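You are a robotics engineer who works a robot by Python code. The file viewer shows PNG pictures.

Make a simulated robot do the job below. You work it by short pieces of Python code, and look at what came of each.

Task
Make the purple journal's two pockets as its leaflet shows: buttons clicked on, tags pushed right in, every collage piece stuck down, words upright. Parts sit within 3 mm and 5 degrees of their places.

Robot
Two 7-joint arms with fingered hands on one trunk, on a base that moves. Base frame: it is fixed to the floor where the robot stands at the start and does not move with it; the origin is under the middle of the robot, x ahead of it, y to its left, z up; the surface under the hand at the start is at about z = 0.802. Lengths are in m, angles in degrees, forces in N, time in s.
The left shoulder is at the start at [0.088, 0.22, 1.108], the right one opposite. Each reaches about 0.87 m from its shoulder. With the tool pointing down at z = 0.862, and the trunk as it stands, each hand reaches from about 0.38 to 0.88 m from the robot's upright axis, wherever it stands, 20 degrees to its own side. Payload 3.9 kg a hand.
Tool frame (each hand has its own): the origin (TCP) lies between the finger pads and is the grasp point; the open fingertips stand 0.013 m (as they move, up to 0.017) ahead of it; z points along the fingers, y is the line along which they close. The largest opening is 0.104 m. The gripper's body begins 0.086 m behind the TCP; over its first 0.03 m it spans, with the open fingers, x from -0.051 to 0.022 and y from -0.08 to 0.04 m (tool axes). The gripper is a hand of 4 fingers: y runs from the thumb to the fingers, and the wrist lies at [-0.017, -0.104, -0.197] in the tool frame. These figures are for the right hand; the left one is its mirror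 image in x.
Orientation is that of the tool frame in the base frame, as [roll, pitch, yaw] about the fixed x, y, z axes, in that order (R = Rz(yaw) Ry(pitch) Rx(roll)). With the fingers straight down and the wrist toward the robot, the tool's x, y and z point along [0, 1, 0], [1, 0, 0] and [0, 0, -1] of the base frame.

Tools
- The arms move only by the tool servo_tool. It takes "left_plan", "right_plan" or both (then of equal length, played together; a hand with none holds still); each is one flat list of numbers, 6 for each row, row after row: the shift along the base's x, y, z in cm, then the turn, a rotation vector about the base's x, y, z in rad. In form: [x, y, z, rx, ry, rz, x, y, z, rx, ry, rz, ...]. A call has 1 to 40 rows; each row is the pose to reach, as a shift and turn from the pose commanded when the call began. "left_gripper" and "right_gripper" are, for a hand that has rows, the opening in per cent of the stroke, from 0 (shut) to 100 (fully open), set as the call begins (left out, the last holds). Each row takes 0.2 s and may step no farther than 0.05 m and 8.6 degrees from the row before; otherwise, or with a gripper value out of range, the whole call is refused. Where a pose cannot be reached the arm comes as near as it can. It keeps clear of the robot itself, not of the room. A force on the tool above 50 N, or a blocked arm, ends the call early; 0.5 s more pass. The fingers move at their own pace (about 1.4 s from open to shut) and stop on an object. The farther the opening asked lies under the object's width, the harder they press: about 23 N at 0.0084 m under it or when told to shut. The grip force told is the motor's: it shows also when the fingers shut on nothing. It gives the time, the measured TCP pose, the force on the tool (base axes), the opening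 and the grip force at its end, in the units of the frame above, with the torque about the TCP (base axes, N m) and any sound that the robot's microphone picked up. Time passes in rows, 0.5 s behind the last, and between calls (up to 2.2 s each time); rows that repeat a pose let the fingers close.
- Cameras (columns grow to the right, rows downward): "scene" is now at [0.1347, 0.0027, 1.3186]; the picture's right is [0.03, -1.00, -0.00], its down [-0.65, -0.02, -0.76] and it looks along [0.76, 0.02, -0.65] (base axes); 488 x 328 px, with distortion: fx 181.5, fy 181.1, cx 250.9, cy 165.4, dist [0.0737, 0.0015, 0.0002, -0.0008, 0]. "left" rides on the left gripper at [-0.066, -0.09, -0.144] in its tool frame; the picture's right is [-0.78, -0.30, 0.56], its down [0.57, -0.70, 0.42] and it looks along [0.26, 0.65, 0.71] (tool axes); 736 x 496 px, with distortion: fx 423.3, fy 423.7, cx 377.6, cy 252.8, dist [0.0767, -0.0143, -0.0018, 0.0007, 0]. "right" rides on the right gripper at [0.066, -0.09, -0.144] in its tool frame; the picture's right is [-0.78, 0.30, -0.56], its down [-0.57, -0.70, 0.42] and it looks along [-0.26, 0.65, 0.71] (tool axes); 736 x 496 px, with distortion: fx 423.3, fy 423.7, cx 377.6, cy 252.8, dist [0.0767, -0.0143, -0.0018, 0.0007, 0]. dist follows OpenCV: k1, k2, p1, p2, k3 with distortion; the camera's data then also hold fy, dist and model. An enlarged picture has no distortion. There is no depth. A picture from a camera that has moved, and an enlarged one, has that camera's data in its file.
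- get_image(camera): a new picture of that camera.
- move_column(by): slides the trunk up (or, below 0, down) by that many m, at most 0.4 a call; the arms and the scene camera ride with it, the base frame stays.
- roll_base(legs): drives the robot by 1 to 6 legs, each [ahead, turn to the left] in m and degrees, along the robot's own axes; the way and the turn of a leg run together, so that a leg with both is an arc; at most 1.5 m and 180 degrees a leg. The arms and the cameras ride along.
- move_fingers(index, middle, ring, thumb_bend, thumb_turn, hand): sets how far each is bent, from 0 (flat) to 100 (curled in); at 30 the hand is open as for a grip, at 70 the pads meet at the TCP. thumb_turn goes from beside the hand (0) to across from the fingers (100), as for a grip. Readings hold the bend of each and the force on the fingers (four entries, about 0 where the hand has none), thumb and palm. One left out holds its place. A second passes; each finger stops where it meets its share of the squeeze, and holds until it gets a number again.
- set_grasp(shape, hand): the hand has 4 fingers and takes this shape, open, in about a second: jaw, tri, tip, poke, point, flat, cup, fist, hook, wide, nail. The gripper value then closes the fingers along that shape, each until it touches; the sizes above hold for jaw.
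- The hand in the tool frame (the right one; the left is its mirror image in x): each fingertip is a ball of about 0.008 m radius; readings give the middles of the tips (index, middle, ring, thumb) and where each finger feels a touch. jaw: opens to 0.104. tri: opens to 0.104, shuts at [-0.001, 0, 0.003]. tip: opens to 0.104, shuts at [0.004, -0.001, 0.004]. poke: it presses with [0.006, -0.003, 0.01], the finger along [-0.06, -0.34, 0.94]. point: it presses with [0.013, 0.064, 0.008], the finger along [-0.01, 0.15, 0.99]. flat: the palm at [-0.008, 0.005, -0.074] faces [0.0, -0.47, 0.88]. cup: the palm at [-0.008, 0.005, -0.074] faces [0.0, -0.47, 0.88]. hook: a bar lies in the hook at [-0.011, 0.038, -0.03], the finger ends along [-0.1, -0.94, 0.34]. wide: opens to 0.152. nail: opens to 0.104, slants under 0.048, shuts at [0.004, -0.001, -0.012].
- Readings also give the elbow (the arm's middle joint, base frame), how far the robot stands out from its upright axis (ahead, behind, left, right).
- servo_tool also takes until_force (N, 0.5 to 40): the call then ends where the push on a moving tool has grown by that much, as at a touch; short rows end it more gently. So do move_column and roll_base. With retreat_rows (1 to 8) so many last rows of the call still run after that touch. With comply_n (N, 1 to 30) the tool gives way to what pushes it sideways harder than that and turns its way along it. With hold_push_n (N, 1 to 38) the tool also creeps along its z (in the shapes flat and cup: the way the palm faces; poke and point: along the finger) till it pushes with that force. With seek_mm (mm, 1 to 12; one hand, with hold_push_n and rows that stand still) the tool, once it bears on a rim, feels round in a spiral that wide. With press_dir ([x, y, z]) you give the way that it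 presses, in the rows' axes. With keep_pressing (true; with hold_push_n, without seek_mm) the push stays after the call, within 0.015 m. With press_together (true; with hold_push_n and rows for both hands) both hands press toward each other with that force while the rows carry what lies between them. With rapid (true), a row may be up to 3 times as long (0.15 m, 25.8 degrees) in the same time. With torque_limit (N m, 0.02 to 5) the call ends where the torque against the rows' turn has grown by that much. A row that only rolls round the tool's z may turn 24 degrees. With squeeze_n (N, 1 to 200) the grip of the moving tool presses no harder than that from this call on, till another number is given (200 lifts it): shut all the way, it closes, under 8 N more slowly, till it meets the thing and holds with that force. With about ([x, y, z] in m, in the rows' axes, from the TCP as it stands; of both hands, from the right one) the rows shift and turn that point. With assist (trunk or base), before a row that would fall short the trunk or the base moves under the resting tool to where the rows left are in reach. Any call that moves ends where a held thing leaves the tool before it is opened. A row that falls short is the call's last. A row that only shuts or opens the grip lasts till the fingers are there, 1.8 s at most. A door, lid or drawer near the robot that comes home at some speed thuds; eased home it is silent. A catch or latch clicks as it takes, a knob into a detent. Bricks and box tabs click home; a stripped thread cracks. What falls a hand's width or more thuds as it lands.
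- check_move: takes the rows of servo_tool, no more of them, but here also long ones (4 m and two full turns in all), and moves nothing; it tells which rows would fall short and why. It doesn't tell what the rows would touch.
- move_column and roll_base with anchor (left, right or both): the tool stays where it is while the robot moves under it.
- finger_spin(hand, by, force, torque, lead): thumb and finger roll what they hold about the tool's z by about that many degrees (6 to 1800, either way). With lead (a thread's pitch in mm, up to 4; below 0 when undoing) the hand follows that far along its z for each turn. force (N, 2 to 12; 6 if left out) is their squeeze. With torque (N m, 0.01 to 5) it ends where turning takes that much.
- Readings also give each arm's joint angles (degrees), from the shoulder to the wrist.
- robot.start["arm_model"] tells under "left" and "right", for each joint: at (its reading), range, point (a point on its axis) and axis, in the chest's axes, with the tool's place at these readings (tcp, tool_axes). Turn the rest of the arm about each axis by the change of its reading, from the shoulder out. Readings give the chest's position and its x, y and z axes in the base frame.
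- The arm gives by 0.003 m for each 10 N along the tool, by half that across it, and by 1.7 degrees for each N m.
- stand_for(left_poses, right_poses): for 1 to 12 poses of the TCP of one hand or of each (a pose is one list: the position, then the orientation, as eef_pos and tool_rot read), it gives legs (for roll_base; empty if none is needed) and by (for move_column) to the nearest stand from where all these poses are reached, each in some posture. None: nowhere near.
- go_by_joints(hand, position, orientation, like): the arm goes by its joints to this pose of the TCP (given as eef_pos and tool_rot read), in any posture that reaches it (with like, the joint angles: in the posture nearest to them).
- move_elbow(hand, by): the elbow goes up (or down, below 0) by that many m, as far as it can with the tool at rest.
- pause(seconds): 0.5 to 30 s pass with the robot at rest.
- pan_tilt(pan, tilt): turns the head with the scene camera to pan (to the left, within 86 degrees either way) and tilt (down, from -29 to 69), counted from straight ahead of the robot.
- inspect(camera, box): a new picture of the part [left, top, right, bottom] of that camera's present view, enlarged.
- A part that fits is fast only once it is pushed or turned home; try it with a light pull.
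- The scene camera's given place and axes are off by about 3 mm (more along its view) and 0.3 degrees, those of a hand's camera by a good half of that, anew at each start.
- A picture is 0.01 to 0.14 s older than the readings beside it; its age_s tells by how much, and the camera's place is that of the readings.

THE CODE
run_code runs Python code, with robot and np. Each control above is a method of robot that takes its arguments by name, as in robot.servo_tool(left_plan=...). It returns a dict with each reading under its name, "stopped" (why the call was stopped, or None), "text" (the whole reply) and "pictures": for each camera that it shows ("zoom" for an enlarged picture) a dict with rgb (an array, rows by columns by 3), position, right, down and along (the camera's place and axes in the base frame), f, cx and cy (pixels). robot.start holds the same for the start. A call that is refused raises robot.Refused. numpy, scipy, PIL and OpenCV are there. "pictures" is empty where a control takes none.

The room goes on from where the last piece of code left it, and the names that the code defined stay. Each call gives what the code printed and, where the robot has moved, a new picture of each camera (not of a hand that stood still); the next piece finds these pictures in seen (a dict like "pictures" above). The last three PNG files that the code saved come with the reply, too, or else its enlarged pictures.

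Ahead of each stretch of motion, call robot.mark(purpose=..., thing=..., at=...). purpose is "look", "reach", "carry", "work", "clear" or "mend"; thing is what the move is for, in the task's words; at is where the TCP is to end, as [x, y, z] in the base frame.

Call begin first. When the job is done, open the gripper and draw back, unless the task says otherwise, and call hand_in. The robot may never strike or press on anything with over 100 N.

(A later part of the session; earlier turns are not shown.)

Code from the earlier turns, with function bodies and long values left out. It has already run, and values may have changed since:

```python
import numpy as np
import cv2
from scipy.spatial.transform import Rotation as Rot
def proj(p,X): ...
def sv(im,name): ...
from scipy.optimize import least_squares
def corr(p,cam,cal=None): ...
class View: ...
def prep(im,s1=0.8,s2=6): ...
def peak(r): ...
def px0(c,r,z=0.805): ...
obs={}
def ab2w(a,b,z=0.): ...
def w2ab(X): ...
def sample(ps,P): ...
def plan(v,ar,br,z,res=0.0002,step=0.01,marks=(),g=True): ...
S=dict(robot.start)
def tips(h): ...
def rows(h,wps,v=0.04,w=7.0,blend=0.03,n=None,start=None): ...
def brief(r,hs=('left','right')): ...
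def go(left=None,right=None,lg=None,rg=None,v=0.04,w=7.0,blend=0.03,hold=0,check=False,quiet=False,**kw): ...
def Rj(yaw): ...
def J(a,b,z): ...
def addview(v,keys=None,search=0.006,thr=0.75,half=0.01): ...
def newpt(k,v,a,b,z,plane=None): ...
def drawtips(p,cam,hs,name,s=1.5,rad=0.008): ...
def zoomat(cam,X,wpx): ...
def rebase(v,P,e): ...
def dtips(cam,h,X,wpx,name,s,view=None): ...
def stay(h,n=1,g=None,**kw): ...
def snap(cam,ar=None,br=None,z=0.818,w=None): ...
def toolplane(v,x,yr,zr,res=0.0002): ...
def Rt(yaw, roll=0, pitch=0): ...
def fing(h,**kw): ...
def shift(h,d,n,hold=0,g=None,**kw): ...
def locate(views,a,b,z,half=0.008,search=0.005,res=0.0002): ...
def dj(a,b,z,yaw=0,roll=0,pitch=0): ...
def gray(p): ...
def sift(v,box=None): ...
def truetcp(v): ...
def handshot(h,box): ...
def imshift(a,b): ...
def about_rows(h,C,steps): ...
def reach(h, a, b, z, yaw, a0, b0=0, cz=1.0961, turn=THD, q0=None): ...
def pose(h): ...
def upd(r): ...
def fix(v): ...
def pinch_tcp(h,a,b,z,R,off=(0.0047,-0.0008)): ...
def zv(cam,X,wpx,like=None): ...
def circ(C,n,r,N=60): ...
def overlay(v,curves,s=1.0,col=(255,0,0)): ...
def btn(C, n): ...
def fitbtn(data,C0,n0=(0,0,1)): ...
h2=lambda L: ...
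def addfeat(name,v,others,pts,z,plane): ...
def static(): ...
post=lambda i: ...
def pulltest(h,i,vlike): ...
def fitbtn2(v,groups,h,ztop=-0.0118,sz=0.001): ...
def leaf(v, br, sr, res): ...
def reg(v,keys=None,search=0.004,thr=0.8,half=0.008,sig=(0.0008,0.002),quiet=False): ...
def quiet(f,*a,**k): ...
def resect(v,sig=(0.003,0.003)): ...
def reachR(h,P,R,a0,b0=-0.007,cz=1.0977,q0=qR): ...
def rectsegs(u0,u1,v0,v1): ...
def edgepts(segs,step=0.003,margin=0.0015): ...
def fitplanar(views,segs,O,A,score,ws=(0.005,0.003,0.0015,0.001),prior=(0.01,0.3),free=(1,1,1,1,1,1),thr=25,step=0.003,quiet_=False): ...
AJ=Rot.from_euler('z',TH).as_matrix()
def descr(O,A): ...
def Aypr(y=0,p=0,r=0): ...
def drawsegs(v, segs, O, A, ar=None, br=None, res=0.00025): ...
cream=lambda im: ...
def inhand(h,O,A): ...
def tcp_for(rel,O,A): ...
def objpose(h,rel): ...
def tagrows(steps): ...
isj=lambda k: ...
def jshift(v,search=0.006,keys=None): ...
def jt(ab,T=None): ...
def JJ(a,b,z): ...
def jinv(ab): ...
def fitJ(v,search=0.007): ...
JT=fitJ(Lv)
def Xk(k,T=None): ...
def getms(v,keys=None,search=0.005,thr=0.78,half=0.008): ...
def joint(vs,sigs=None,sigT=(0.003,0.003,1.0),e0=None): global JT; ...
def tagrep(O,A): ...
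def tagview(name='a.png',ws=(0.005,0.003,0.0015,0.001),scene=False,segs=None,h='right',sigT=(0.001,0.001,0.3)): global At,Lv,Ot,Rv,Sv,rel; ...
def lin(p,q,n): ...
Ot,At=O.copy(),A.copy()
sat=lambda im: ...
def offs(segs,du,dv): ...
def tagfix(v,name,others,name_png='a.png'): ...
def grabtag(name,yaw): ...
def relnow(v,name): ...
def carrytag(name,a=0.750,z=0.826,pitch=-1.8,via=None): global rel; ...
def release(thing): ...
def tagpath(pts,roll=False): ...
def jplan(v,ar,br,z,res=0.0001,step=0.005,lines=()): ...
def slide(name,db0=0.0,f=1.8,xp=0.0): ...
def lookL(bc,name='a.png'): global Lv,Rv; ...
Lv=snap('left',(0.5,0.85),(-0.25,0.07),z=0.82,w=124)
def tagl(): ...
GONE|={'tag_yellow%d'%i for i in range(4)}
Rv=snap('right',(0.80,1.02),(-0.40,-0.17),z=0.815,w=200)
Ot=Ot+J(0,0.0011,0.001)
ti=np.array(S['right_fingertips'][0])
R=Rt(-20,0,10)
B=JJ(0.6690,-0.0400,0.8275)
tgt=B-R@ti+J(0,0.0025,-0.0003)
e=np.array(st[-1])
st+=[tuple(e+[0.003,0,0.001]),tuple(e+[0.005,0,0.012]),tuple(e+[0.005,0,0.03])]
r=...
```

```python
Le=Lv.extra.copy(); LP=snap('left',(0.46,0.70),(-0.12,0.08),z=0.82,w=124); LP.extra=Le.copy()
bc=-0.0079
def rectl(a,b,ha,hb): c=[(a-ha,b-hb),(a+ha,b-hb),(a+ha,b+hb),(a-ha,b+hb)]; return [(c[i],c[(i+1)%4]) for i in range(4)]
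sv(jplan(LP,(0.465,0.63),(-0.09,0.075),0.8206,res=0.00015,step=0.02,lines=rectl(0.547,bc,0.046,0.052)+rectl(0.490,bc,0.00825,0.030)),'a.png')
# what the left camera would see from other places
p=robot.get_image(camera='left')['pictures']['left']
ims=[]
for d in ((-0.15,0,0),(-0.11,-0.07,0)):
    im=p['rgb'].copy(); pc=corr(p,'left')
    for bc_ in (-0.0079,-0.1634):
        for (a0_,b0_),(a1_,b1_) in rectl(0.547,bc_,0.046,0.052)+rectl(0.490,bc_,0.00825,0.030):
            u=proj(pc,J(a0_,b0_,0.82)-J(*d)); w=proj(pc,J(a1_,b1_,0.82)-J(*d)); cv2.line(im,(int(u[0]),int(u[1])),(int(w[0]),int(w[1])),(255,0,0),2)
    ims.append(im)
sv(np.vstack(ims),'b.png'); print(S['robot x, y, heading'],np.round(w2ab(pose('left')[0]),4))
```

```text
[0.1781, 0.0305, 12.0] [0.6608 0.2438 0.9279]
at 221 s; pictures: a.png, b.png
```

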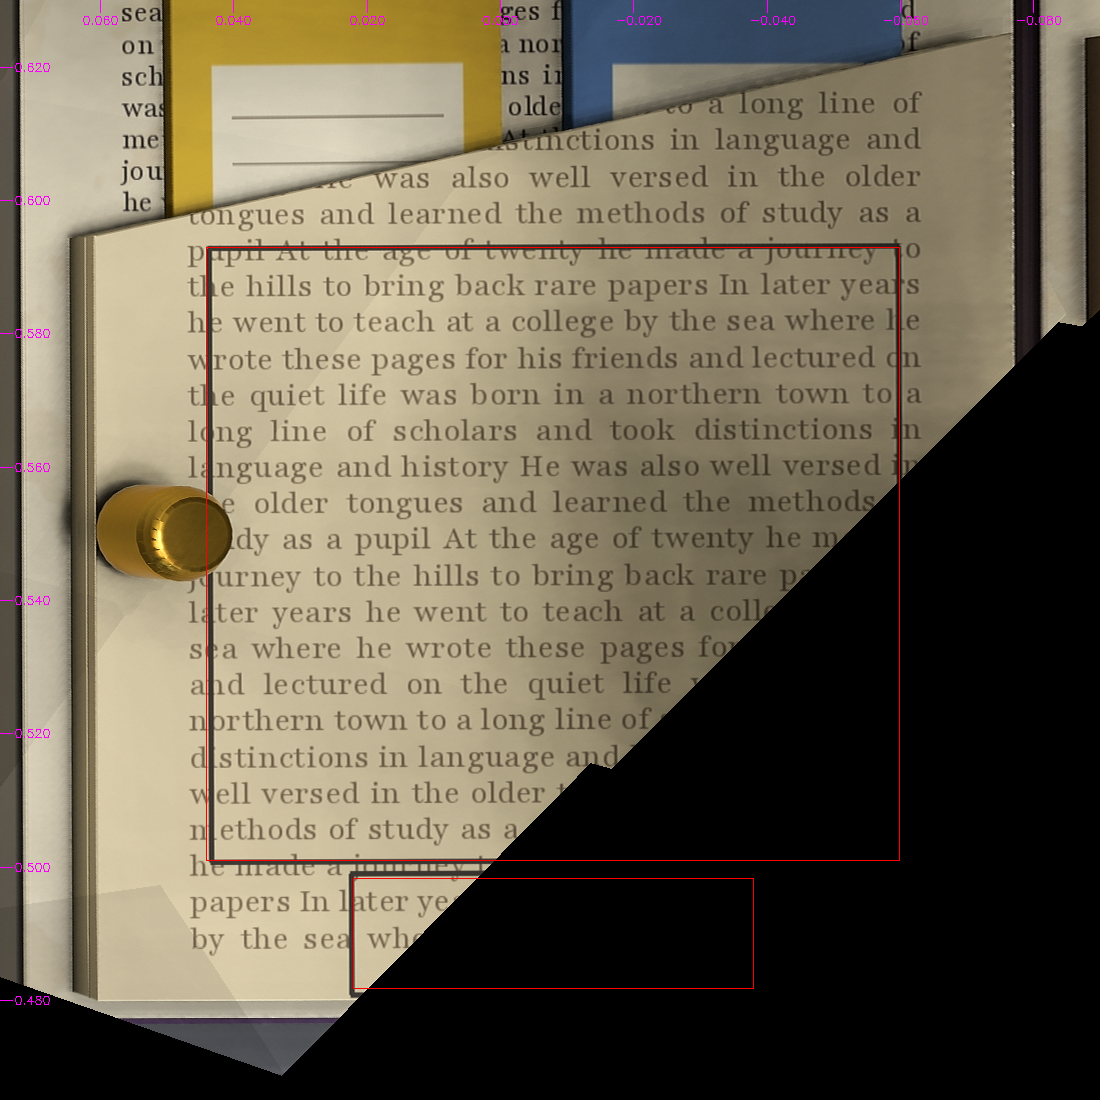

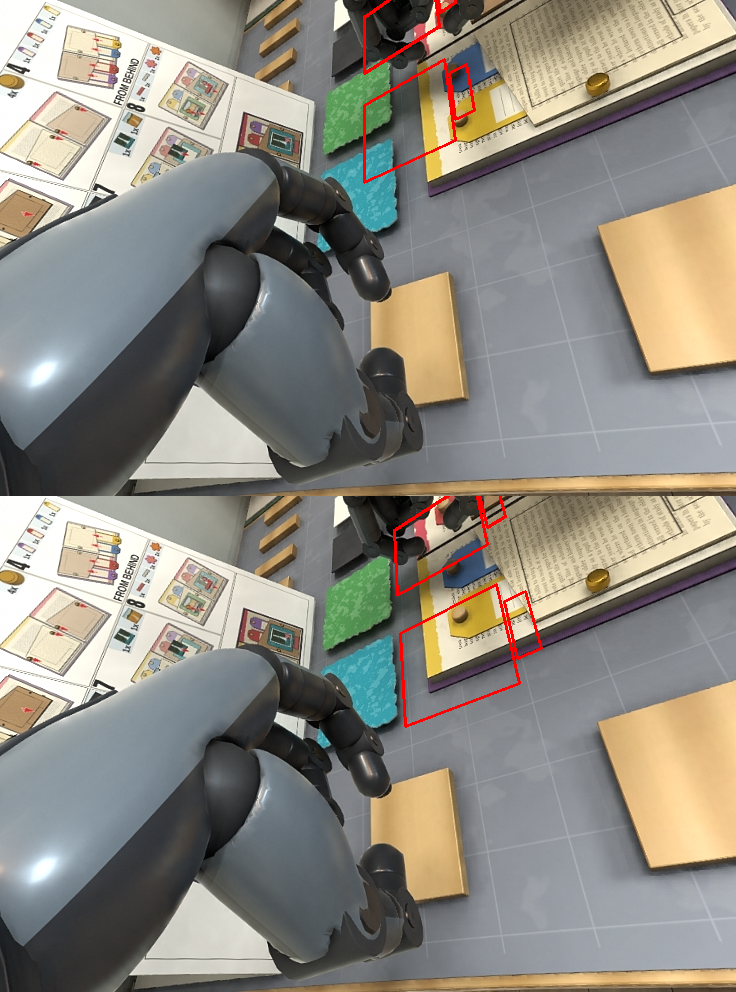

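```python
PL,RL=pose('left'); pc=corr(p,'left')
def simview(P,R):
    im=p['rgb'].copy()
    def T(X): return PL+RL@(R.T@(X-P))
    for bc_ in (-0.0079,-0.1634):
        for (a0_,b0_),(a1_,b1_) in rectl(0.543,bc_,0.046,0.052)+rectl(0.486,bc_,0.00825,0.030)+rectl(0.645,bc_,0.012,0.055):
            u=proj(pc,T(J(a0_,b0_,0.82))); w=proj(pc,T(J(a1_,b1_,0.82))); cv2.line(im,(int(u[0]),int(u[1])),(int(w[0]),int(w[1])),(255,0,0),2)
    print(np.round(w2ab(P+R@(RL.T@(pc['position']-PL))),3))
    return im
sv(np.vstack([simview(J(0.58,0.17,0.975),Rt(-70,0,-14)),simview(J(0.57,0.165,0.99),Rt(-70,0,-8))]),'b.png')
for P,R in ((J(0.58,0.17,0.975),Rt(-70,0,-14)),(J(0.57,0.165,0.99),Rt(-70,0,-8))): print(reachR('left',P,R,0.03,q0=S['left_joint angles']))
print(S['left_joint angles'],S['right_joint angles'])
```

```text
[0.475 0.262 1.091]
[0.47  0.245 1.118]
(0, [30, 44, 0, 113, 88, -88, -26])
(0, [35, 46, -3, 115, 87, -92, -21])
[17.0, 52.7, 5.2, 122.8, 89.4, -95.4, -27.9] [57.2, 45.4, -66.9, 130.1, 44.1, -104.5, 107.4]
at 221 s; pictures: b.png
```

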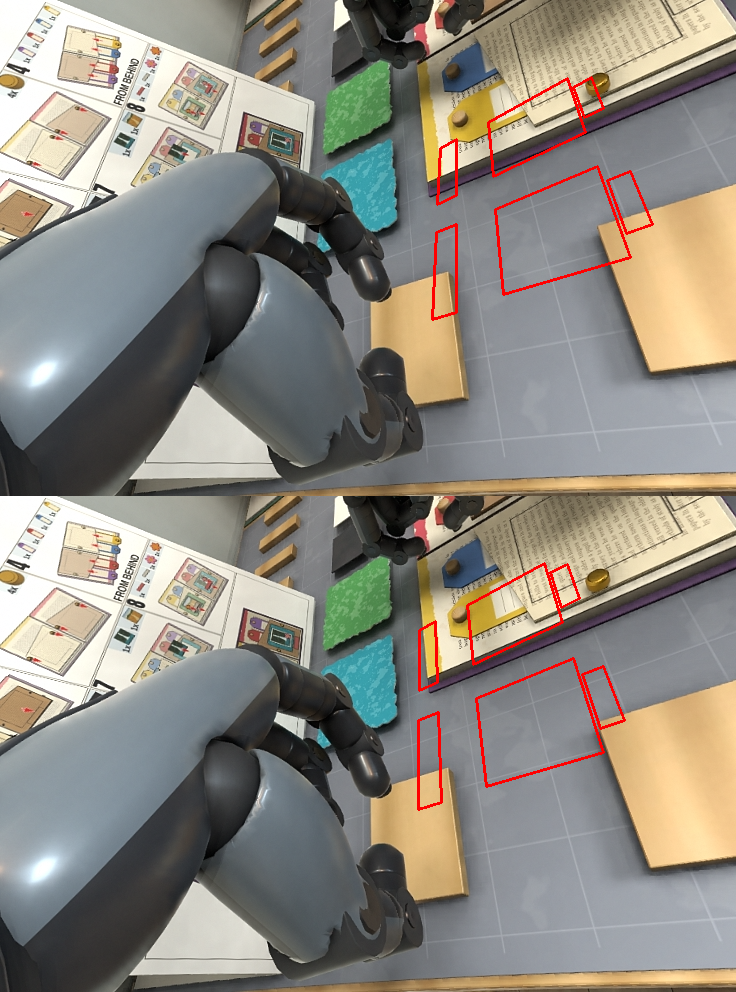

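```python
robot.mark(purpose='reach',thing='green torn paper',at=list(J(0.757,-0.081,0.865)))
r=upd(robot.roll_base(legs=[[-0.15,0]],anchor='right')); brief(r)
print(S['robot x, y, heading'],np.round(w2ab(np.r_[S['robot x, y, heading'][:2],0]),4))
go(right=[(J(0.70,-0.06,0.868),Rt(-8,0,3)),(J(0.757,-0.079,0.865),Rt(0,0,-2))],left=[(J(0.57,0.165,0.99),Rt(-70,0,-8))],v=0.03)
r=upd(robot.set_grasp(shape='tri',hand='right')); brief(r,['right']); print(S['right_fingertips'],S['right_joint angles'])
```

```text
left ab [0.5116 0.2417 0.9273] rot [-179.9, 0.2, 31.4] F [-0.1, -0.5, -0.1] gap 0.0229 gf 0.1 ff [0.0, 0.0, 0.0, 0.0, 0.0, 0.1]
right ab [ 0.6419 -0.0444  0.8482] rot [-170.2, 0.0, 81.7] F [-0.6, -0.5, 0.1] gap 0.0228 gf 0.1 ff [0.0, 0.0, 0.0, 0.1, 0.0, 0.0]
[0.0306, -0.0016, 11.6] [ 0.0296 -0.0078  0.    ]
left ab [0.5697 0.1663 0.9904] rot [172.4, 0.0, 31.7] F [-0.6, -0.5, -0.5] gap 0.0229 gf 0.1 ff [0.0, 0.0, 0.0, 0.0, 0.0, 0.0]
right ab [ 0.7566 -0.0764  0.8637] rot [178.2, 0.0, 101.6] F [0.2, 0.1, -0.4] gap 0.0228 gf 0.1 ff [0.0, 0.0, 0.0, 0.0, 0.0, 0.1]
  > left joints allow a turn about the tool's z of: [160.0, -180.0]
  > right joints allow a turn about the tool's z of: [70.0, -80.0]
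right ab [ 0.7566 -0.0762  0.8636] rot [178.2, 0.0, 101.6] F [-0.1, 0.3, 1.0] gap 0.0933 gf 0.0 ff [0.1, 0.0, 0.1, 0.1, 0.1, 0.0]
[[0.0118, 0.0559, 0.0039], [-0.011, 0.0516, 0.0041], [-0.0292, -0.0078, -0.0542], [0.0, -0.0576, 0.0017]] [68.8, 38.1, -67.6, 81.4, 43.5, -66.1, 63.7]
at 227 s; pictures: scene, right, left
```

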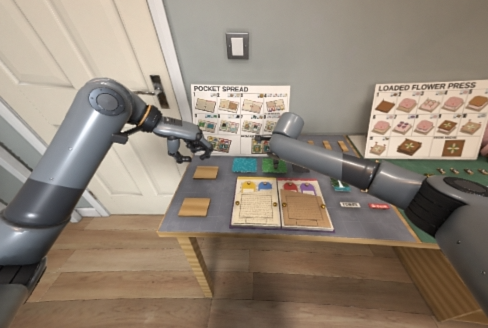

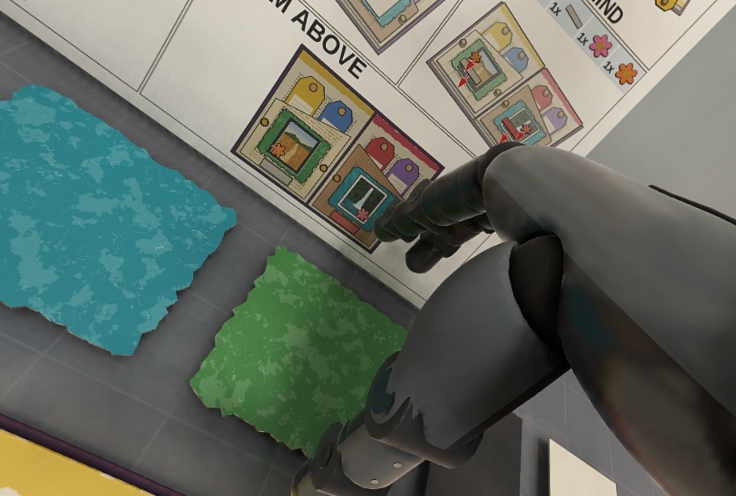

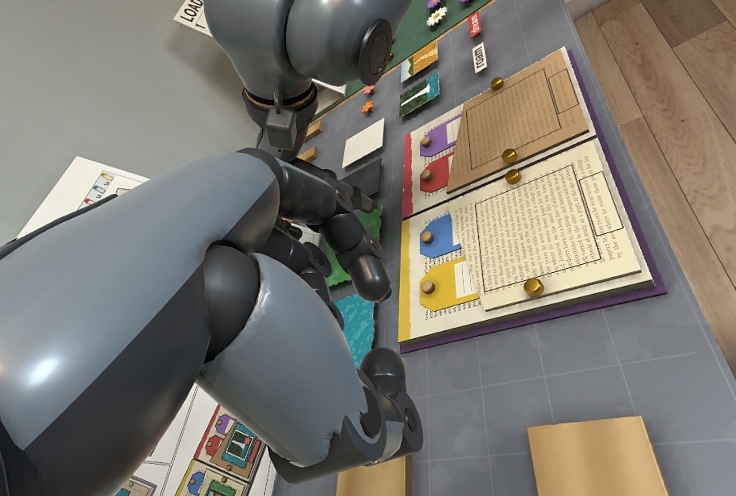

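```python
Lold=Lv; Rold=Rv
Lv=snap('left',(0.46,0.80),(-0.46,0.08),z=0.82,w=124); Rv=snap('right',(0.66,0.83),(-0.3,0.12),z=0.814,w=160)
for v in (Lv,Rv): getms(v,search=0.006)
joint([Lv,Rv],sigT=(0.0005,0.0005,0.1)); fix(Rv)
for k in ('green1','teal1','wf','field','roam','dream','orange','pink','blackTR','whiteTR'):
    print(k,np.round(w2ab(obs[k][0]),4),[(u.cam,list(np.round(w2ab(u.pos),2))) for u,_ in obs[k][1]])
sv(np.vstack([plan(v,(0.70,0.82),(-0.145,0.11),0.814,res=0.00025,step=0.02) for v in (Rv,Rold,Lold)]),'a.png')
```

```text
JT [-4.01  1.  ] -0.19
  left n 19 nj 5 extra [ 0.6 -2.9  0.5] [-0.17 -0.05 -0.03] med 0.25 outl [('qR7', 0.7), ('wL3', 0.6), ('wL23', 0.7)]
  right n 5 nj 5 extra [ 3.2  1.3 -0.6] [-0.07  0.03  0.05] med 0.05 outl []
right true [ 0.756  -0.0794  0.8652] minus reading [-0.6 -3.2  1.6]
green1 [ 0.7772 -0.0546  0.814 ] [('scene', [np.float64(0.14), np.float64(-0.02), np.float64(1.31)]), ('left', [np.float64(0.5), np.float64(0.01), np.float64(1.27)]), ('left', [np.float64(0.45), np.float64(-0.07), np.float64(0.98)]), ('right', [np.float64(0.42), np.float64(-0.42), np.float64(1.07)]), ('right', [np.float64(0.47), np.float64(-0.03), np.float64(0.96)]), ('right', [np.float64(0.67), np.float64(-0.23), np.float64(1.03)])]
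teal1 [0.7765 0.0587 0.814 ] [('scene', [np.float64(0.14), np.float64(-0.02), np.float64(1.31)]), ('left', [np.float64(0.5), np.float64(0.01), np.float64(1.27)]), ('left', [np.float64(0.47), np.float64(0.12), np.float64(1.03)]), ('right', [np.float64(0.42), np.float64(-0.42), np.float64(1.07)]), ('right', [np.float64(0.42), np.float64(-0.42), np.float64(1.07)])]
wf [ 0.652  -0.3178  0.8141] [('scene', [np.float64(0.14), np.float64(-0.02), np.float64(1.31)]), ('right', [np.float64(0.35), np.float64(-0.3), np.float64(1.27)]), ('left', [np.float64(0.45), np.float64(0.21), np.float64(1.07)])]
field [ 0.6658 -0.4116  0.8141] [('scene', [np.float64(0.14), np.float64(-0.02), np.float64(1.31)]), ('right', [np.float64(0.35), np.float64(-0.3), np.float64(1.27)])]
roam [ 0.5658 -0.3199  0.814 ] [('scene', [np.float64(0.14), np.float64(-0.02), np.float64(1.31)]), ('right', [np.float64(0.35), np.float64(-0.3), np.float64(1.27)]), ('right', [np.float64(0.42), np.float64(-0.42), np.float64(1.07)]), ('right', [np.float64(0.42), np.float64(-0.42), np.float64(1.07)]), ('scene', [np.float64(0.14), np.float64(-0.02), np.float64(1.31)])]
dream [ 0.5654 -0.4092  0.814 ] [('scene', [np.float64(0.14), np.float64(-0.02), np.float64(1.31)]), ('right', [np.float64(0.35), np.float64(-0.3), np.float64(1.27)])]
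orange [ 0.7608 -0.3746  0.8135] [('scene', [np.float64(0.14), np.float64(-0.02), np.float64(1.31)]), ('right', [np.float64(0.35), np.float64(-0.3), np.float64(1.27)]), ('left', [np.float64(0.45), np.float64(0.21), np.float64(1.07)]), ('left', [np.float64(0.52), np.float64(0.21), np.float64(1.07)]), ('left', [np.float64(0.51), np.float64(0.21), np.float64(1.07)])]
pink [ 0.7607 -0.427   0.8137] [('scene', [np.float64(0.14), np.float64(-0.02), np.float64(1.31)]), ('right', [np.float64(0.35), np.float64(-0.3), np.float64(1.27)]), ('right', [np.float64(0.42), np.float64(-0.42), np.float64(1.07)]), ('left', [np.float64(0.45), np.float64(0.21), np.float64(1.07)])]
blackTR [ 0.7974 -0.2234  0.8134] [('scene', [np.float64(0.14), np.float64(-0.02), np.float64(1.31)]), ('left', [np.float64(0.5), np.float64(0.01), np.float64(1.27)]), ('right', [np.float64(0.35), np.float64(-0.3), np.float64(1.27)]), ('left', [np.float64(0.45), np.float64(0.21), np.float64(1.07)]), ('left', [np.float64(0.52), np.float64(0.21), np.float64(1.07)]), ('left', [np.float64(0.51), np.float64(0.21), np.float64(1.07)])]
whiteTR [ 0.7972 -0.3145  0.8138] [('scene', [np.float64(0.14), np.float64(-0.02), np.float64(1.31)]), ('left', [np.float64(0.5), np.float64(0.01), np.float64(1.27)]), ('right', [np.float64(0.35), np.float64(-0.3), np.float64(1.27)]), ('left', [np.float64(0.52), np.float64(0.21), np.float64(1.07)]), ('left', [np.float64(0.51), np.float64(0.21), np.float64(1.07)])]
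at 238 s; pictures: a.png
```

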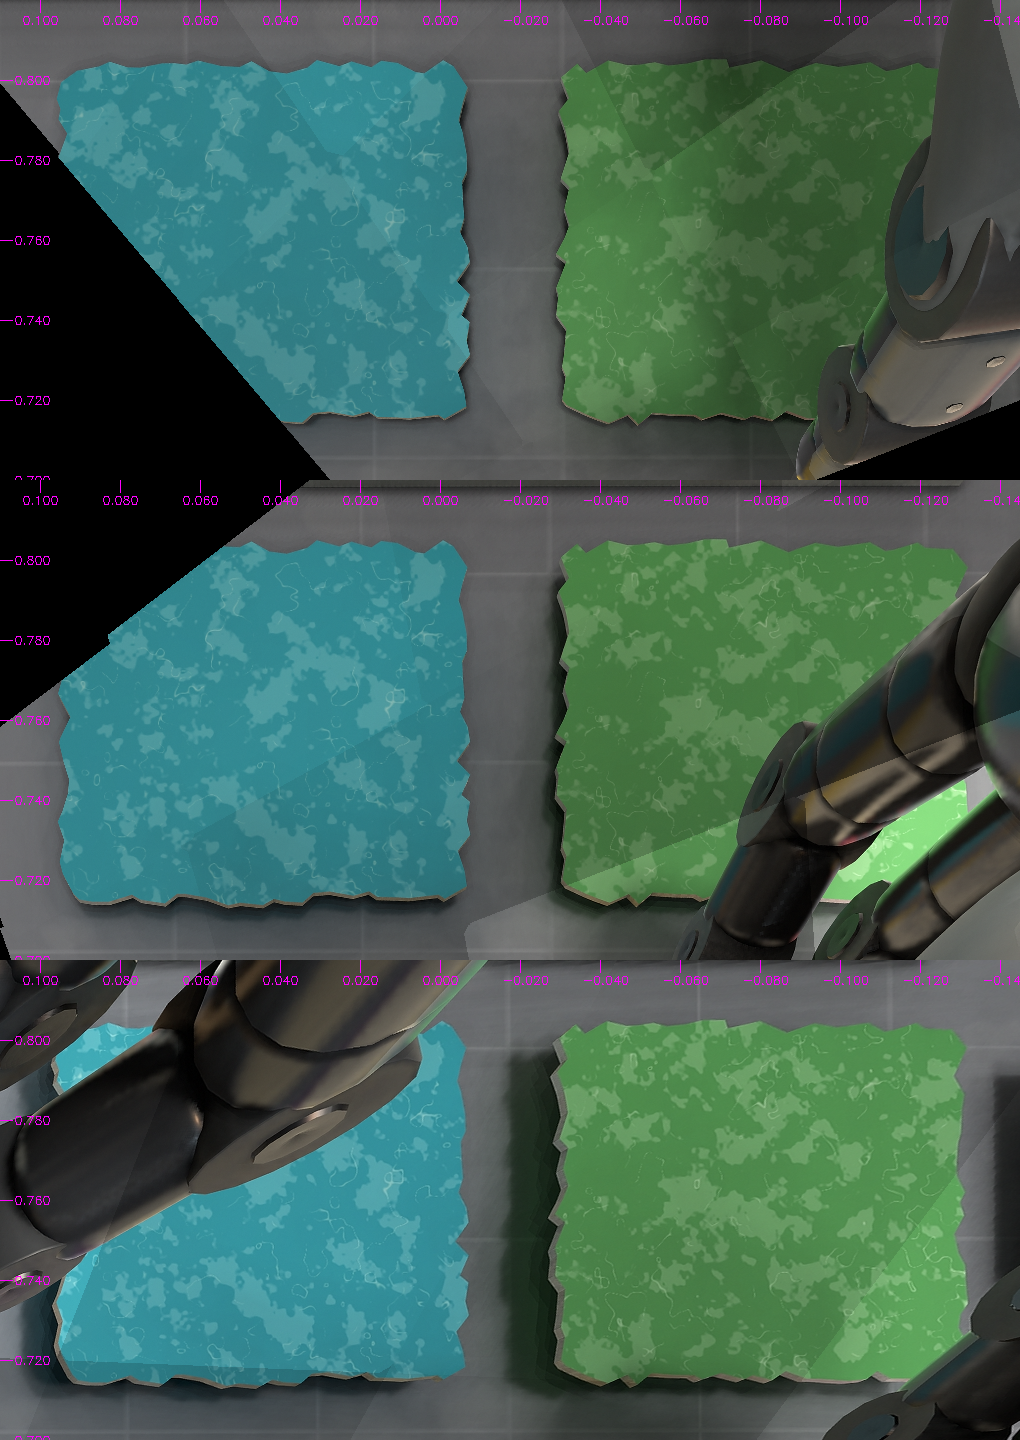

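```python
TR=0.00025
def rect_im(v,O,A,hu,hv,res=TR):
    nu,nv=int(round(hu/res)),int(round(hv/res))
    U,V=np.meshgrid((nu-np.arange(2*nu+1))*res,(nv-np.arange(2*nv+1))*res,indexing='ij')
    return sample(v.ps,O+U[...,None]*A[:,0]+V[...,None]*A[:,1])
PIECE={}
def mkpiece(name,vs,a,b,z,ha,hb,isin=None,yaw=0,half=0.006,step=0.011):
    O=J(a,b,z);A=Aypr(yaw); ims=[rect_im(v,O,A,ha+0.004,hb+0.004) for v in vs]; n=int(half/TR); pts=[]
    H,W=ims[0].shape[:2]
    nu=max(1,int(round((2*ha-2*half)/step))+1); nv=max(1,int(round((2*hb-2*half)/step))+1)
    for u in (np.linspace(-(ha-half),ha-half,nu) if nu>1 else [0]):
        for w in (np.linspace(-(hb-half),hb-half,nv) if nv>1 else [0]):
            i=H//2-int(round(u/TR)); j=W//2-int(round(w/TR))
            for im in ims:
                pt=im[i-n:i+n+1,j-n:j+n+1]
                if (pt.sum(2)>0).all() and (isin is None or isin(pt.astype(float)).mean()>0.995):
                    pts.append(((H//2-i)*TR,(W//2-j)*TR,pt.copy())); break
    PIECE[name]=dict(O=O,A=A,ha=ha,hb=hb,pts=pts,n=n,im=ims[0]); print(name,len(pts),'patches')
def fitpiece(name,views,O,A,searches=(0.006,0.0015),prior=(0.004,0.06),free=(1,1,1,1,1,1),thr=0.7):
    Pc=PIECE[name]; n=Pc['n']; O0,A0=O.copy(),A.copy(); x=np.zeros(6); free=np.array(free,bool)
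    def ps(x): return O0+x[:3],Rot.from_rotvec(x[3:]).as_matrix()@A0
    for s in searches:
        O,A=ps(x); m=int(s/TR); data=[]
        for vi,v in enumerate(views):
            im=rect_im(v,O,A,Pc['ha']+s+0.005,Pc['hb']+s+0.005); H,W=im.shape[:2]
            for u,w,pt in Pc['pts']:
                i=H//2-int(round(u/TR)); j=W//2-int(round(w/TR)); B=im[i-n-m:i+n+m+1,j-n-m:j+n+m+1]
                if (B.sum(2)==0).mean()>0.3: continue
                ii,jj,mx=peak(cv2.matchTemplate(prep(B),prep(pt),cv2.TM_CCOEFF_NORMED))
                if mx<thr or not(0.5<ii<2*m-0.5 and 0.5<jj<2*m-0.5): continue
                X=O+(u-(ii-m)*TR)*A[:,0]+(w-(jj-m)*TR)*A[:,1]; d=X-v.pos; data.append((v.pos,d/np.linalg.norm(d),(u,w),vi))
        if len(data)<2: print('too few patches',len(data)); return O,A
        oo,dd,pp,vi=[np.array([d[i] for d in data]) for i in range(4)]
        def res(x):
            O,A=ps(x); t=((O-oo)@A[:,2])/(dd@A[:,2]); return (oo+dd*t[:,None]-O)@A[:,:2]-pp
        def f(y):
            xx=x.copy(); xx[free]=y; return np.r_[res(xx).ravel()/max(0.00015,s/12),xx[:3]/prior[0],xx[3:]/prior[1]]
        x[free]=least_squares(f,x[free],loss='cauchy',x_scale=np.array([1e-3]*3+[0.02]*3)[free]).x
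    e=np.linalg.norm(res(x),axis=1)*1000; O,A=ps(x)
    print('patches',[(views[i].cam,int((vi==i).sum()),round(float(np.median(e[vi==i])),2)) for i in range(len(views)) if (vi==i).any()],descr(O,A))
    return O,A
isg=lambda p:(p[...,1]>1.15*p[...,0])&(p[...,1]>1.15*p[...,2])
ist=lambda p:(p[...,1]>1.25*p[...,0])&(p[...,2]>1.25*p[...,0])
mkpiece('green',[Lold],0.7597,-0.0806,0.814,0.041,0.047,isg)
mkpiece('teal',[Rv,Rold],0.7597,0.0443,0.814,0.041,0.047,ist)
for nm in ('green','teal'): fitpiece(nm,[Rv,Rold],PIECE[nm]['O'],PIECE[nm]['A'])
r=upd(robot.get_image(camera='right')); print(S['right_fingertips'],S['right_finger_gap'],r['text'][:300])
```

```text
green 55 patches
teal 55 patches
patches [('right', 42, 0.03), ('right', 33, 0.03)] at [ 0.7598 -0.0809  0.8141] yaw 0.00 pitch 0.03 roll 0.06
patches [('right', 41, 0.02), ('right', 50, 0.03)] at [0.7597 0.0443 0.814 ] yaw 0.02 pitch 0.04 roll 0.00
[[0.0118, 0.0559, 0.0039], [-0.011, 0.0516, 0.0041], [-0.0292, -0.0078, -0.0542], [0.0, -0.0576, 0.0017]] 0.0933 taken
at 240 s; pictures: none, as the robot has not moved
```

```python
def plan_abs(h,poses):
    P0,R0=pose(h); out=[]
    for P,R in poses: out+=list((P-P0)*100)+list(Rot.from_matrix(R@R0.T).as_rotvec())
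    return [float(round(x,5)) for x in out]
def descend(P,R,zs,fr,g=None,f=1.5,**kw):
    P0,R0=pose('right'); dR=Rot.from_matrix(R@R0.T).as_rotvec(); ps=[]
    for z,k in zip(zs,fr):
        Q=P0+(P-P0)*k; Q[2]=z; ps.append((Q,Rot.from_rotvec(dR*k).as_matrix()@R0))
    if g is not None: kw['right_gripper']=g
    if f: kw['until_force']=f
    r=upd(robot.servo_tool(right_plan=plan_abs('right',ps),**kw)); brief(r,['right']); return r
R=Rt(0,0,-1.3); tgt=J(0.7600,-0.0807,0.815)
robot.mark(purpose='reach',thing='green torn paper',at=list(tgt))
descend(tgt,R,[0.857,0.843,0.830,0.822,0.8185,0.8165,0.8152],[0.4,0.8,1,1,1,1,1],g=96,f=None)
print(S['right_fingertips'])
Rv=snap('right',(0.66,0.83),(-0.3,0.12),z=0.814,w=160); getms(Rv,search=0.005); joint([Rv],sigT=(1e-5,1e-5,1e-3)); fix(Rv)
print(np.round([w2ab(t) for t in tips('right')],4))
sv(zoomat('right',J(0.812,-0.08,0.815),130)['rgb'],'a.png')
```

```text
right ab [ 0.7608 -0.0792  0.8135] rot [178.3, 0.1, 102.1] F [-0.2, 0.2, -0.1] gap 0.0983 gf 0.1 ff [0.0, 0.0, 0.0, 0.0, 0.1, 0.0]
  > right joints allow a turn about the tool's z of: [70.0, -70.0]
[[0.0118, 0.0559, 0.0039], [-0.0111, 0.058, 0.0035], [-0.0292, -0.0078, -0.0542], [0.0, -0.0576, 0.0017]]
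JT [-4.01  1.  ] -0.19
  right n 4 nj 4 extra [ 2.6 -0.5 -0.6] [-0.04  0.    0.05] med 0.05 outl []
right true [ 0.7614 -0.0809  0.8156] minus reading [ 0.6 -1.6  2.1]
[[ 0.8173 -0.0688  0.8133]
 [ 0.8195 -0.0917  0.8138]
 [ 0.7521 -0.11    0.8696]
 [ 0.7038 -0.0811  0.8122]]
at 242 s; pictures: scene, right, a.png
```

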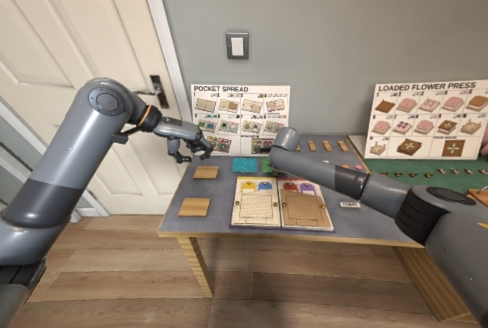

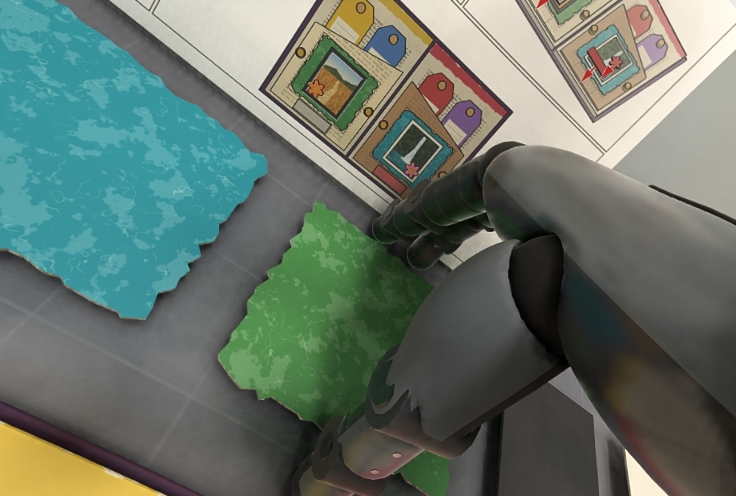

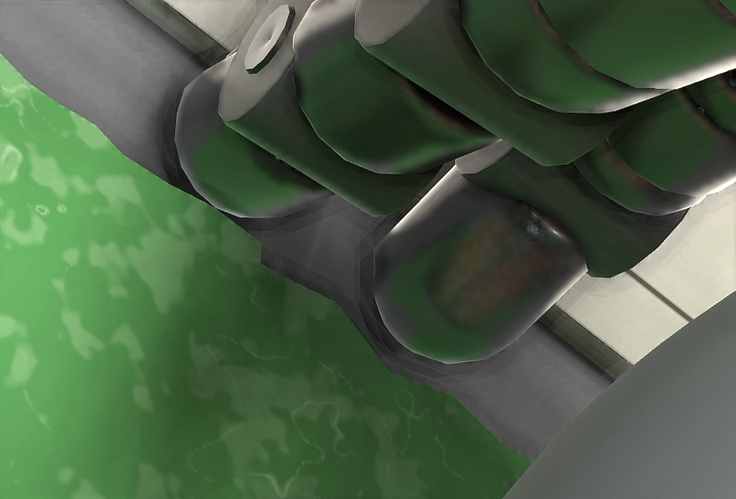

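```python
P0,R0=pose('right'); R=Rt(0,0,-1.0)
ps=[(P0+J(-0.0003*min(i,2),0,-0.0007*i),R) for i in range(1,7)]
r=upd(robot.servo_tool(right_plan=plan_abs('right',ps),until_force=1.3)); brief(r,['right'])
Rv=snap('right',(0.66,0.83),(-0.3,0.12),z=0.814,w=160); getms(Rv,search=0.005); joint([Rv],sigT=(1e-5,1e-5,1e-3)); fix(Rv)
print(np.round([w2ab(t) for t in tips('right')],4))
```

```text
right ab [ 0.7601 -0.0784  0.8129] rot [178.8, 0.1, 102.0] F [0.2, 0.1, 0.4] gap 0.0936 gf 0.0 ff [0.0, 0.3, 0.0, 0.1, 0.5, 0.1]
STOPPED: stopped in row 4 (right hand): the force on the tool changed by as much as was asked; the commanded pose now lies on the row's line, as far along as the tool got
  > right_touch: [-, -, -, [-0.0004, -0.0578, 0.01]]
  > right joints allow a turn about the tool's z of: [60.0, -70.0]
  > stopped in row 4 (right hand): the force on the tool changed by as much as was asked; the commanded pose now lies on the row's line, as far along as the tool got
JT [-4.01  1.  ] -0.19
  right n 4 nj 4 extra [ 2.4 -0.  -0. ] [-0.04  0.   -0.05] med 0.07 outl []
right true [ 0.7607 -0.0803  0.8142] minus reading [ 0.6 -1.9  1.3]
[[ 0.8166 -0.0683  0.8114]
 [ 0.8188 -0.0909  0.8123]
 [ 0.7519 -0.1094  0.8683]
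 [ 0.7032 -0.0805  0.8114]]
at 244 s; pictures: scene, right, 3160_zoom.png, 3161_zoom.png, 3162_zoom.png
```

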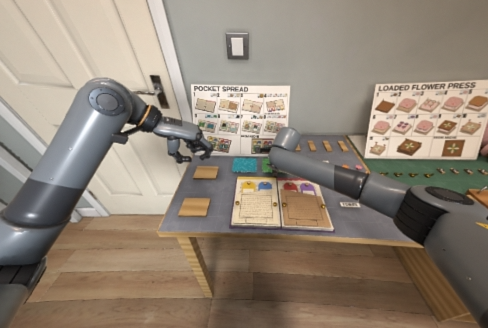

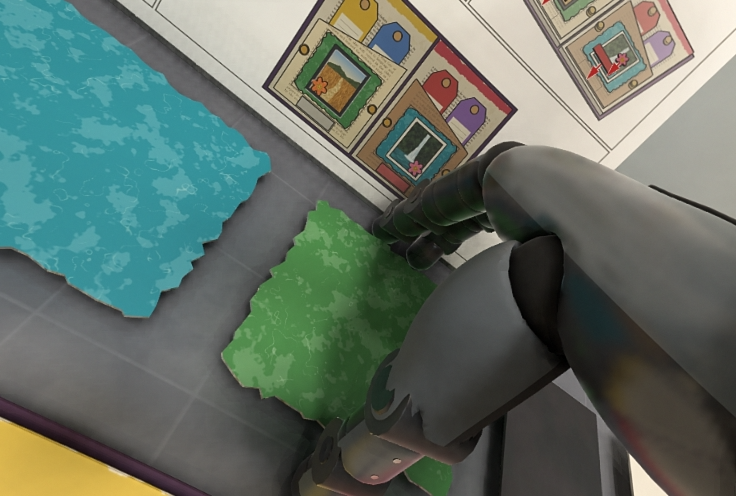

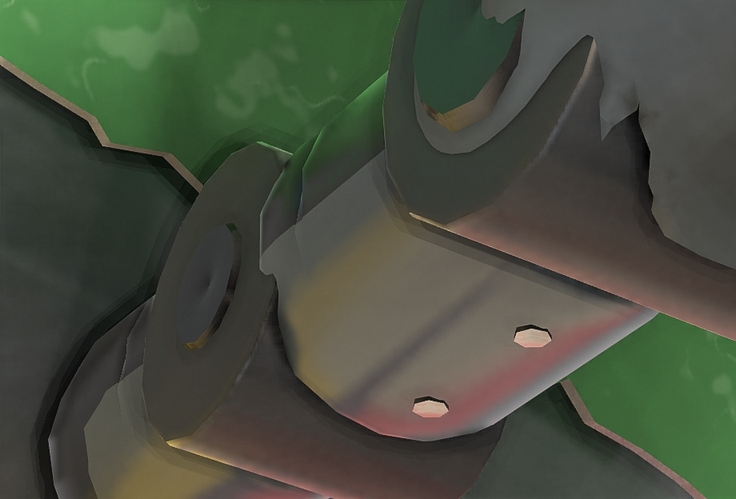

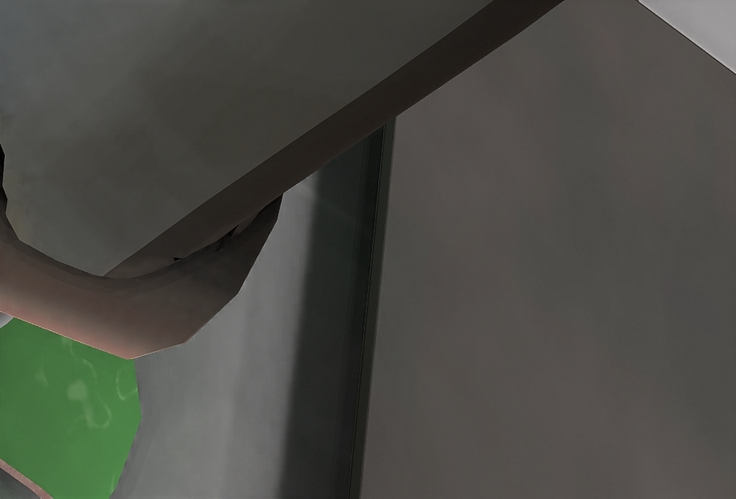

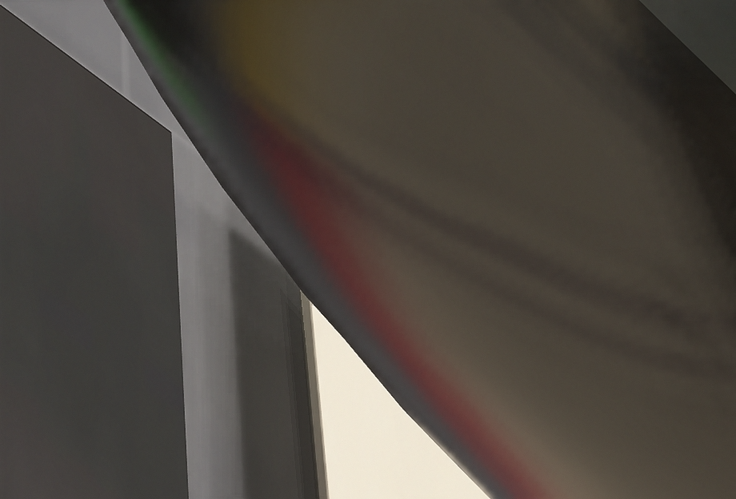

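```python
def held(): 
    ff=S['right_finger forces']; return ff[4]>1.0 and ff[0]+ff[1]>1.0
stay('right',7,g=0,squeeze_n=3); print(S['right_fingertips'])
if held():
    robot.mark(purpose='carry',thing='green torn paper',at=list(JJ(0.547,-0.0079,0.84)))
    r=upd(robot.servo_tool(right_plan=[0,0,0.1,0,0,0, 0,0,0.25,0,0,0, 0,0,0.5,0,0,0, 0,0,1.0,0,0,0])); brief(r,['right'])
Rv=snap('right',(0.66,0.83),(-0.3,0.12),z=0.814,w=160); GONE|={'green1','green2','green3','green4'}; getms(Rv,search=0.005); joint([Rv],sigT=(1e-5,1e-5,1e-3)); fix(Rv)
O,A=fitpiece('green',[Rv],J(0.760,-0.0807,0.823),Aypr()); rel=inhand('right',O,A); print(np.round(rel[0],4))
sv(rect_im(Rv,O,A,0.06,0.07),'a.png')
```

```text
right ab [ 0.7606 -0.0781  0.8146] rot [178.9, 0.1, 102.1] F [-1.2, -0.7, 3.1] gap 0.0858 gf 3.1 ff [0.3, 1.8, 0.0, 0.0, 3.9, 0.0]
  > right_touch: [[0.0118, 0.0436, -0.0004], [-0.0108, 0.0464, 0.0048], -, [0.0009, -0.0503, 0.0064]]
  > right joints allow a turn about the tool's z of: [60.0, -70.0]
[[0.0106, 0.0504, 0.0032], [-0.0118, 0.0499, 0.0043], [-0.03, -0.0072, -0.0572], [-0.0002, -0.0522, 0.003]]
right ab [ 0.7611 -0.0788  0.8255] rot [179.1, 0.2, 101.6] F [0.7, -0.2, -0.1] gap 0.0855 gf 2.7 ff [1.8, 0.6, 0.0, 0.0, 2.5, 0.1]
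  > right_touch: [[0.0122, 0.0442, 0.001], [-0.0108, 0.0447, -0.0036], -, [-0.0005, -0.0432, -0.0002]]
  > right joints allow a turn about the tool's z of: [70.0, -70.0]
JT [-4.01  1.  ] -0.19
  right n 2 nj 2 extra [ 1.1  0.6 -0.5] [-0.01  0.02  0.03] med 0.03 outl []
right true [ 0.7606 -0.08    0.8263] minus reading [-0.5 -1.2  0.8]
patches [('right', 29, 0.04)] at [ 0.7597 -0.0806  0.828 ] yaw -0.06 pitch -2.21 roll -14.24
[-0.0006 -0.0008 -0.0017]
at 247 s; pictures: scene, right, a.png
```

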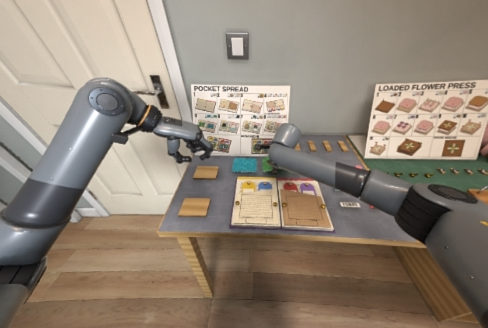

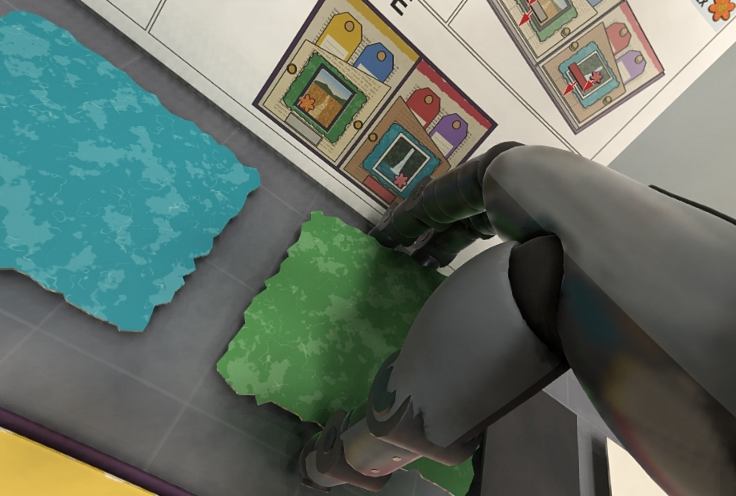

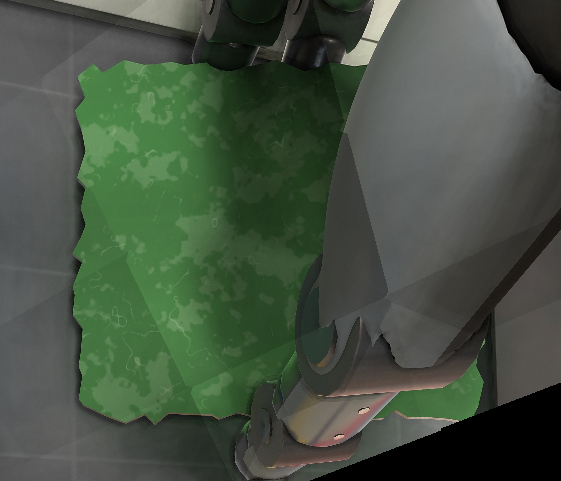

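```python
BL,BR=-0.0079,-0.1634
def ypr(A): return Rot.from_matrix(AJ.T@A).as_euler('ZYX',degrees=True)
P0,R0=pose('right'); y,pp,rr=ypr(A)
P1,R1=tcp_for(rel,JJ(0.547,BL,0.841),Aypr(JT[2],-1.2,rr+2))
robot.mark(purpose='carry',thing='green torn paper',at=list(P1))
go(right=[(P0+J(-0.005,0,0.033),R0),(P1+J(0.02,-0.005,0.022),R1),(P1,R1)],v=0.028,blend=0.025)
def pview(name,thing=None,searches=(0.006,0.0015),useR=True,sigT=(0.0005,0.0005,0.1),O=None,A=None,box=((0.46,0.70),(-0.26,0.08))):
    global Lv,Rv,rel,Ot,At
    Le=Lv.extra.copy(); Lv=snap('left',box[0],box[1],z=0.82,w=124); Lv.extra=Le.copy(); vs=[Lv]
    if useR: Rv=snap('right',(0.46,0.83),(-0.3,0.12),z=0.82,w=160); vs.append(Rv)
    for v in vs: getms(v,search=0.003 if v is Lv else 0.005)
    joint(vs,sigs=[(0.0003,0.0005),(0.003,0.003)][:len(vs)],e0=[Le,np.array([0.002,0,0,0,0,0])][:len(vs)],sigT=sigT)
    if useR: fix(Rv)
    if O is None: O,A=objpose('right',rel); print('expected',descr(O,A))
    O,A=fitpiece(name,vs,O,A,searches); rel=inhand('right',O,A); Ot,At=O,A
    print('centre(j)',np.round(jinv(w2ab(O)),4),'yaw(j) %.2f'%(ypr(A)[0]-JT[2]),'rel',np.round(rel[0],4))
    return O,A
pview('green'); print(np.round([jinv(w2ab(t)) for t in tips('right')],4))
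```

```text
right ab [ 0.5437 -0.0038  0.8369] rot [-179.9, -2.0, 101.8] F [-0.3, -0.9, 0.0] gap 0.0854 gf 3.0 ff [1.8, 0.5, 0.0, 0.1, 2.4, 0.0]
  > right_touch: [[0.0125, 0.0454, 0.0009], [-0.0098, 0.0451, -0.0049], -, [0.0, -0.0425, 0.0003]]
  > right joints allow a turn about the tool's z of: [80.0, -210.0]
JT [-4.35  0.82] -0.22
  left n 4 nj 2 extra [ 0.2 -3.   1. ] [-0.17 -0.09 -0.03] med 0.15 outl []
  right n 7 nj 3 extra [2.8 1.7 0.1] [0.04 0.14 0.06] med 0.15 outl []
right true [ 0.5436 -0.0072  0.8378] minus reading [-0.1 -3.4  0.9]
expected at [ 0.5428 -0.0079  0.8395] yaw 0.04 pitch -1.33 roll -12.09
patches [('left', 31, 0.18), ('right', 29, 0.12)] at [ 0.543  -0.0078  0.8391] yaw 0.29 pitch -1.85 roll -13.66
centre(j) [ 0.5471 -0.0088  0.8391] yaw(j) 0.51 rel [-0.0006 -0.0006 -0.0013]
[[ 0.5992  0.0043  0.8341]
 [ 0.5944 -0.0184  0.8344]
 [ 0.5414 -0.0402  0.8967]
 [ 0.4978 -0.0076  0.8344]]
at 250 s; pictures: scene, right, 3249_zoom.png, 3250_zoom.png, 3251_zoom.png
```

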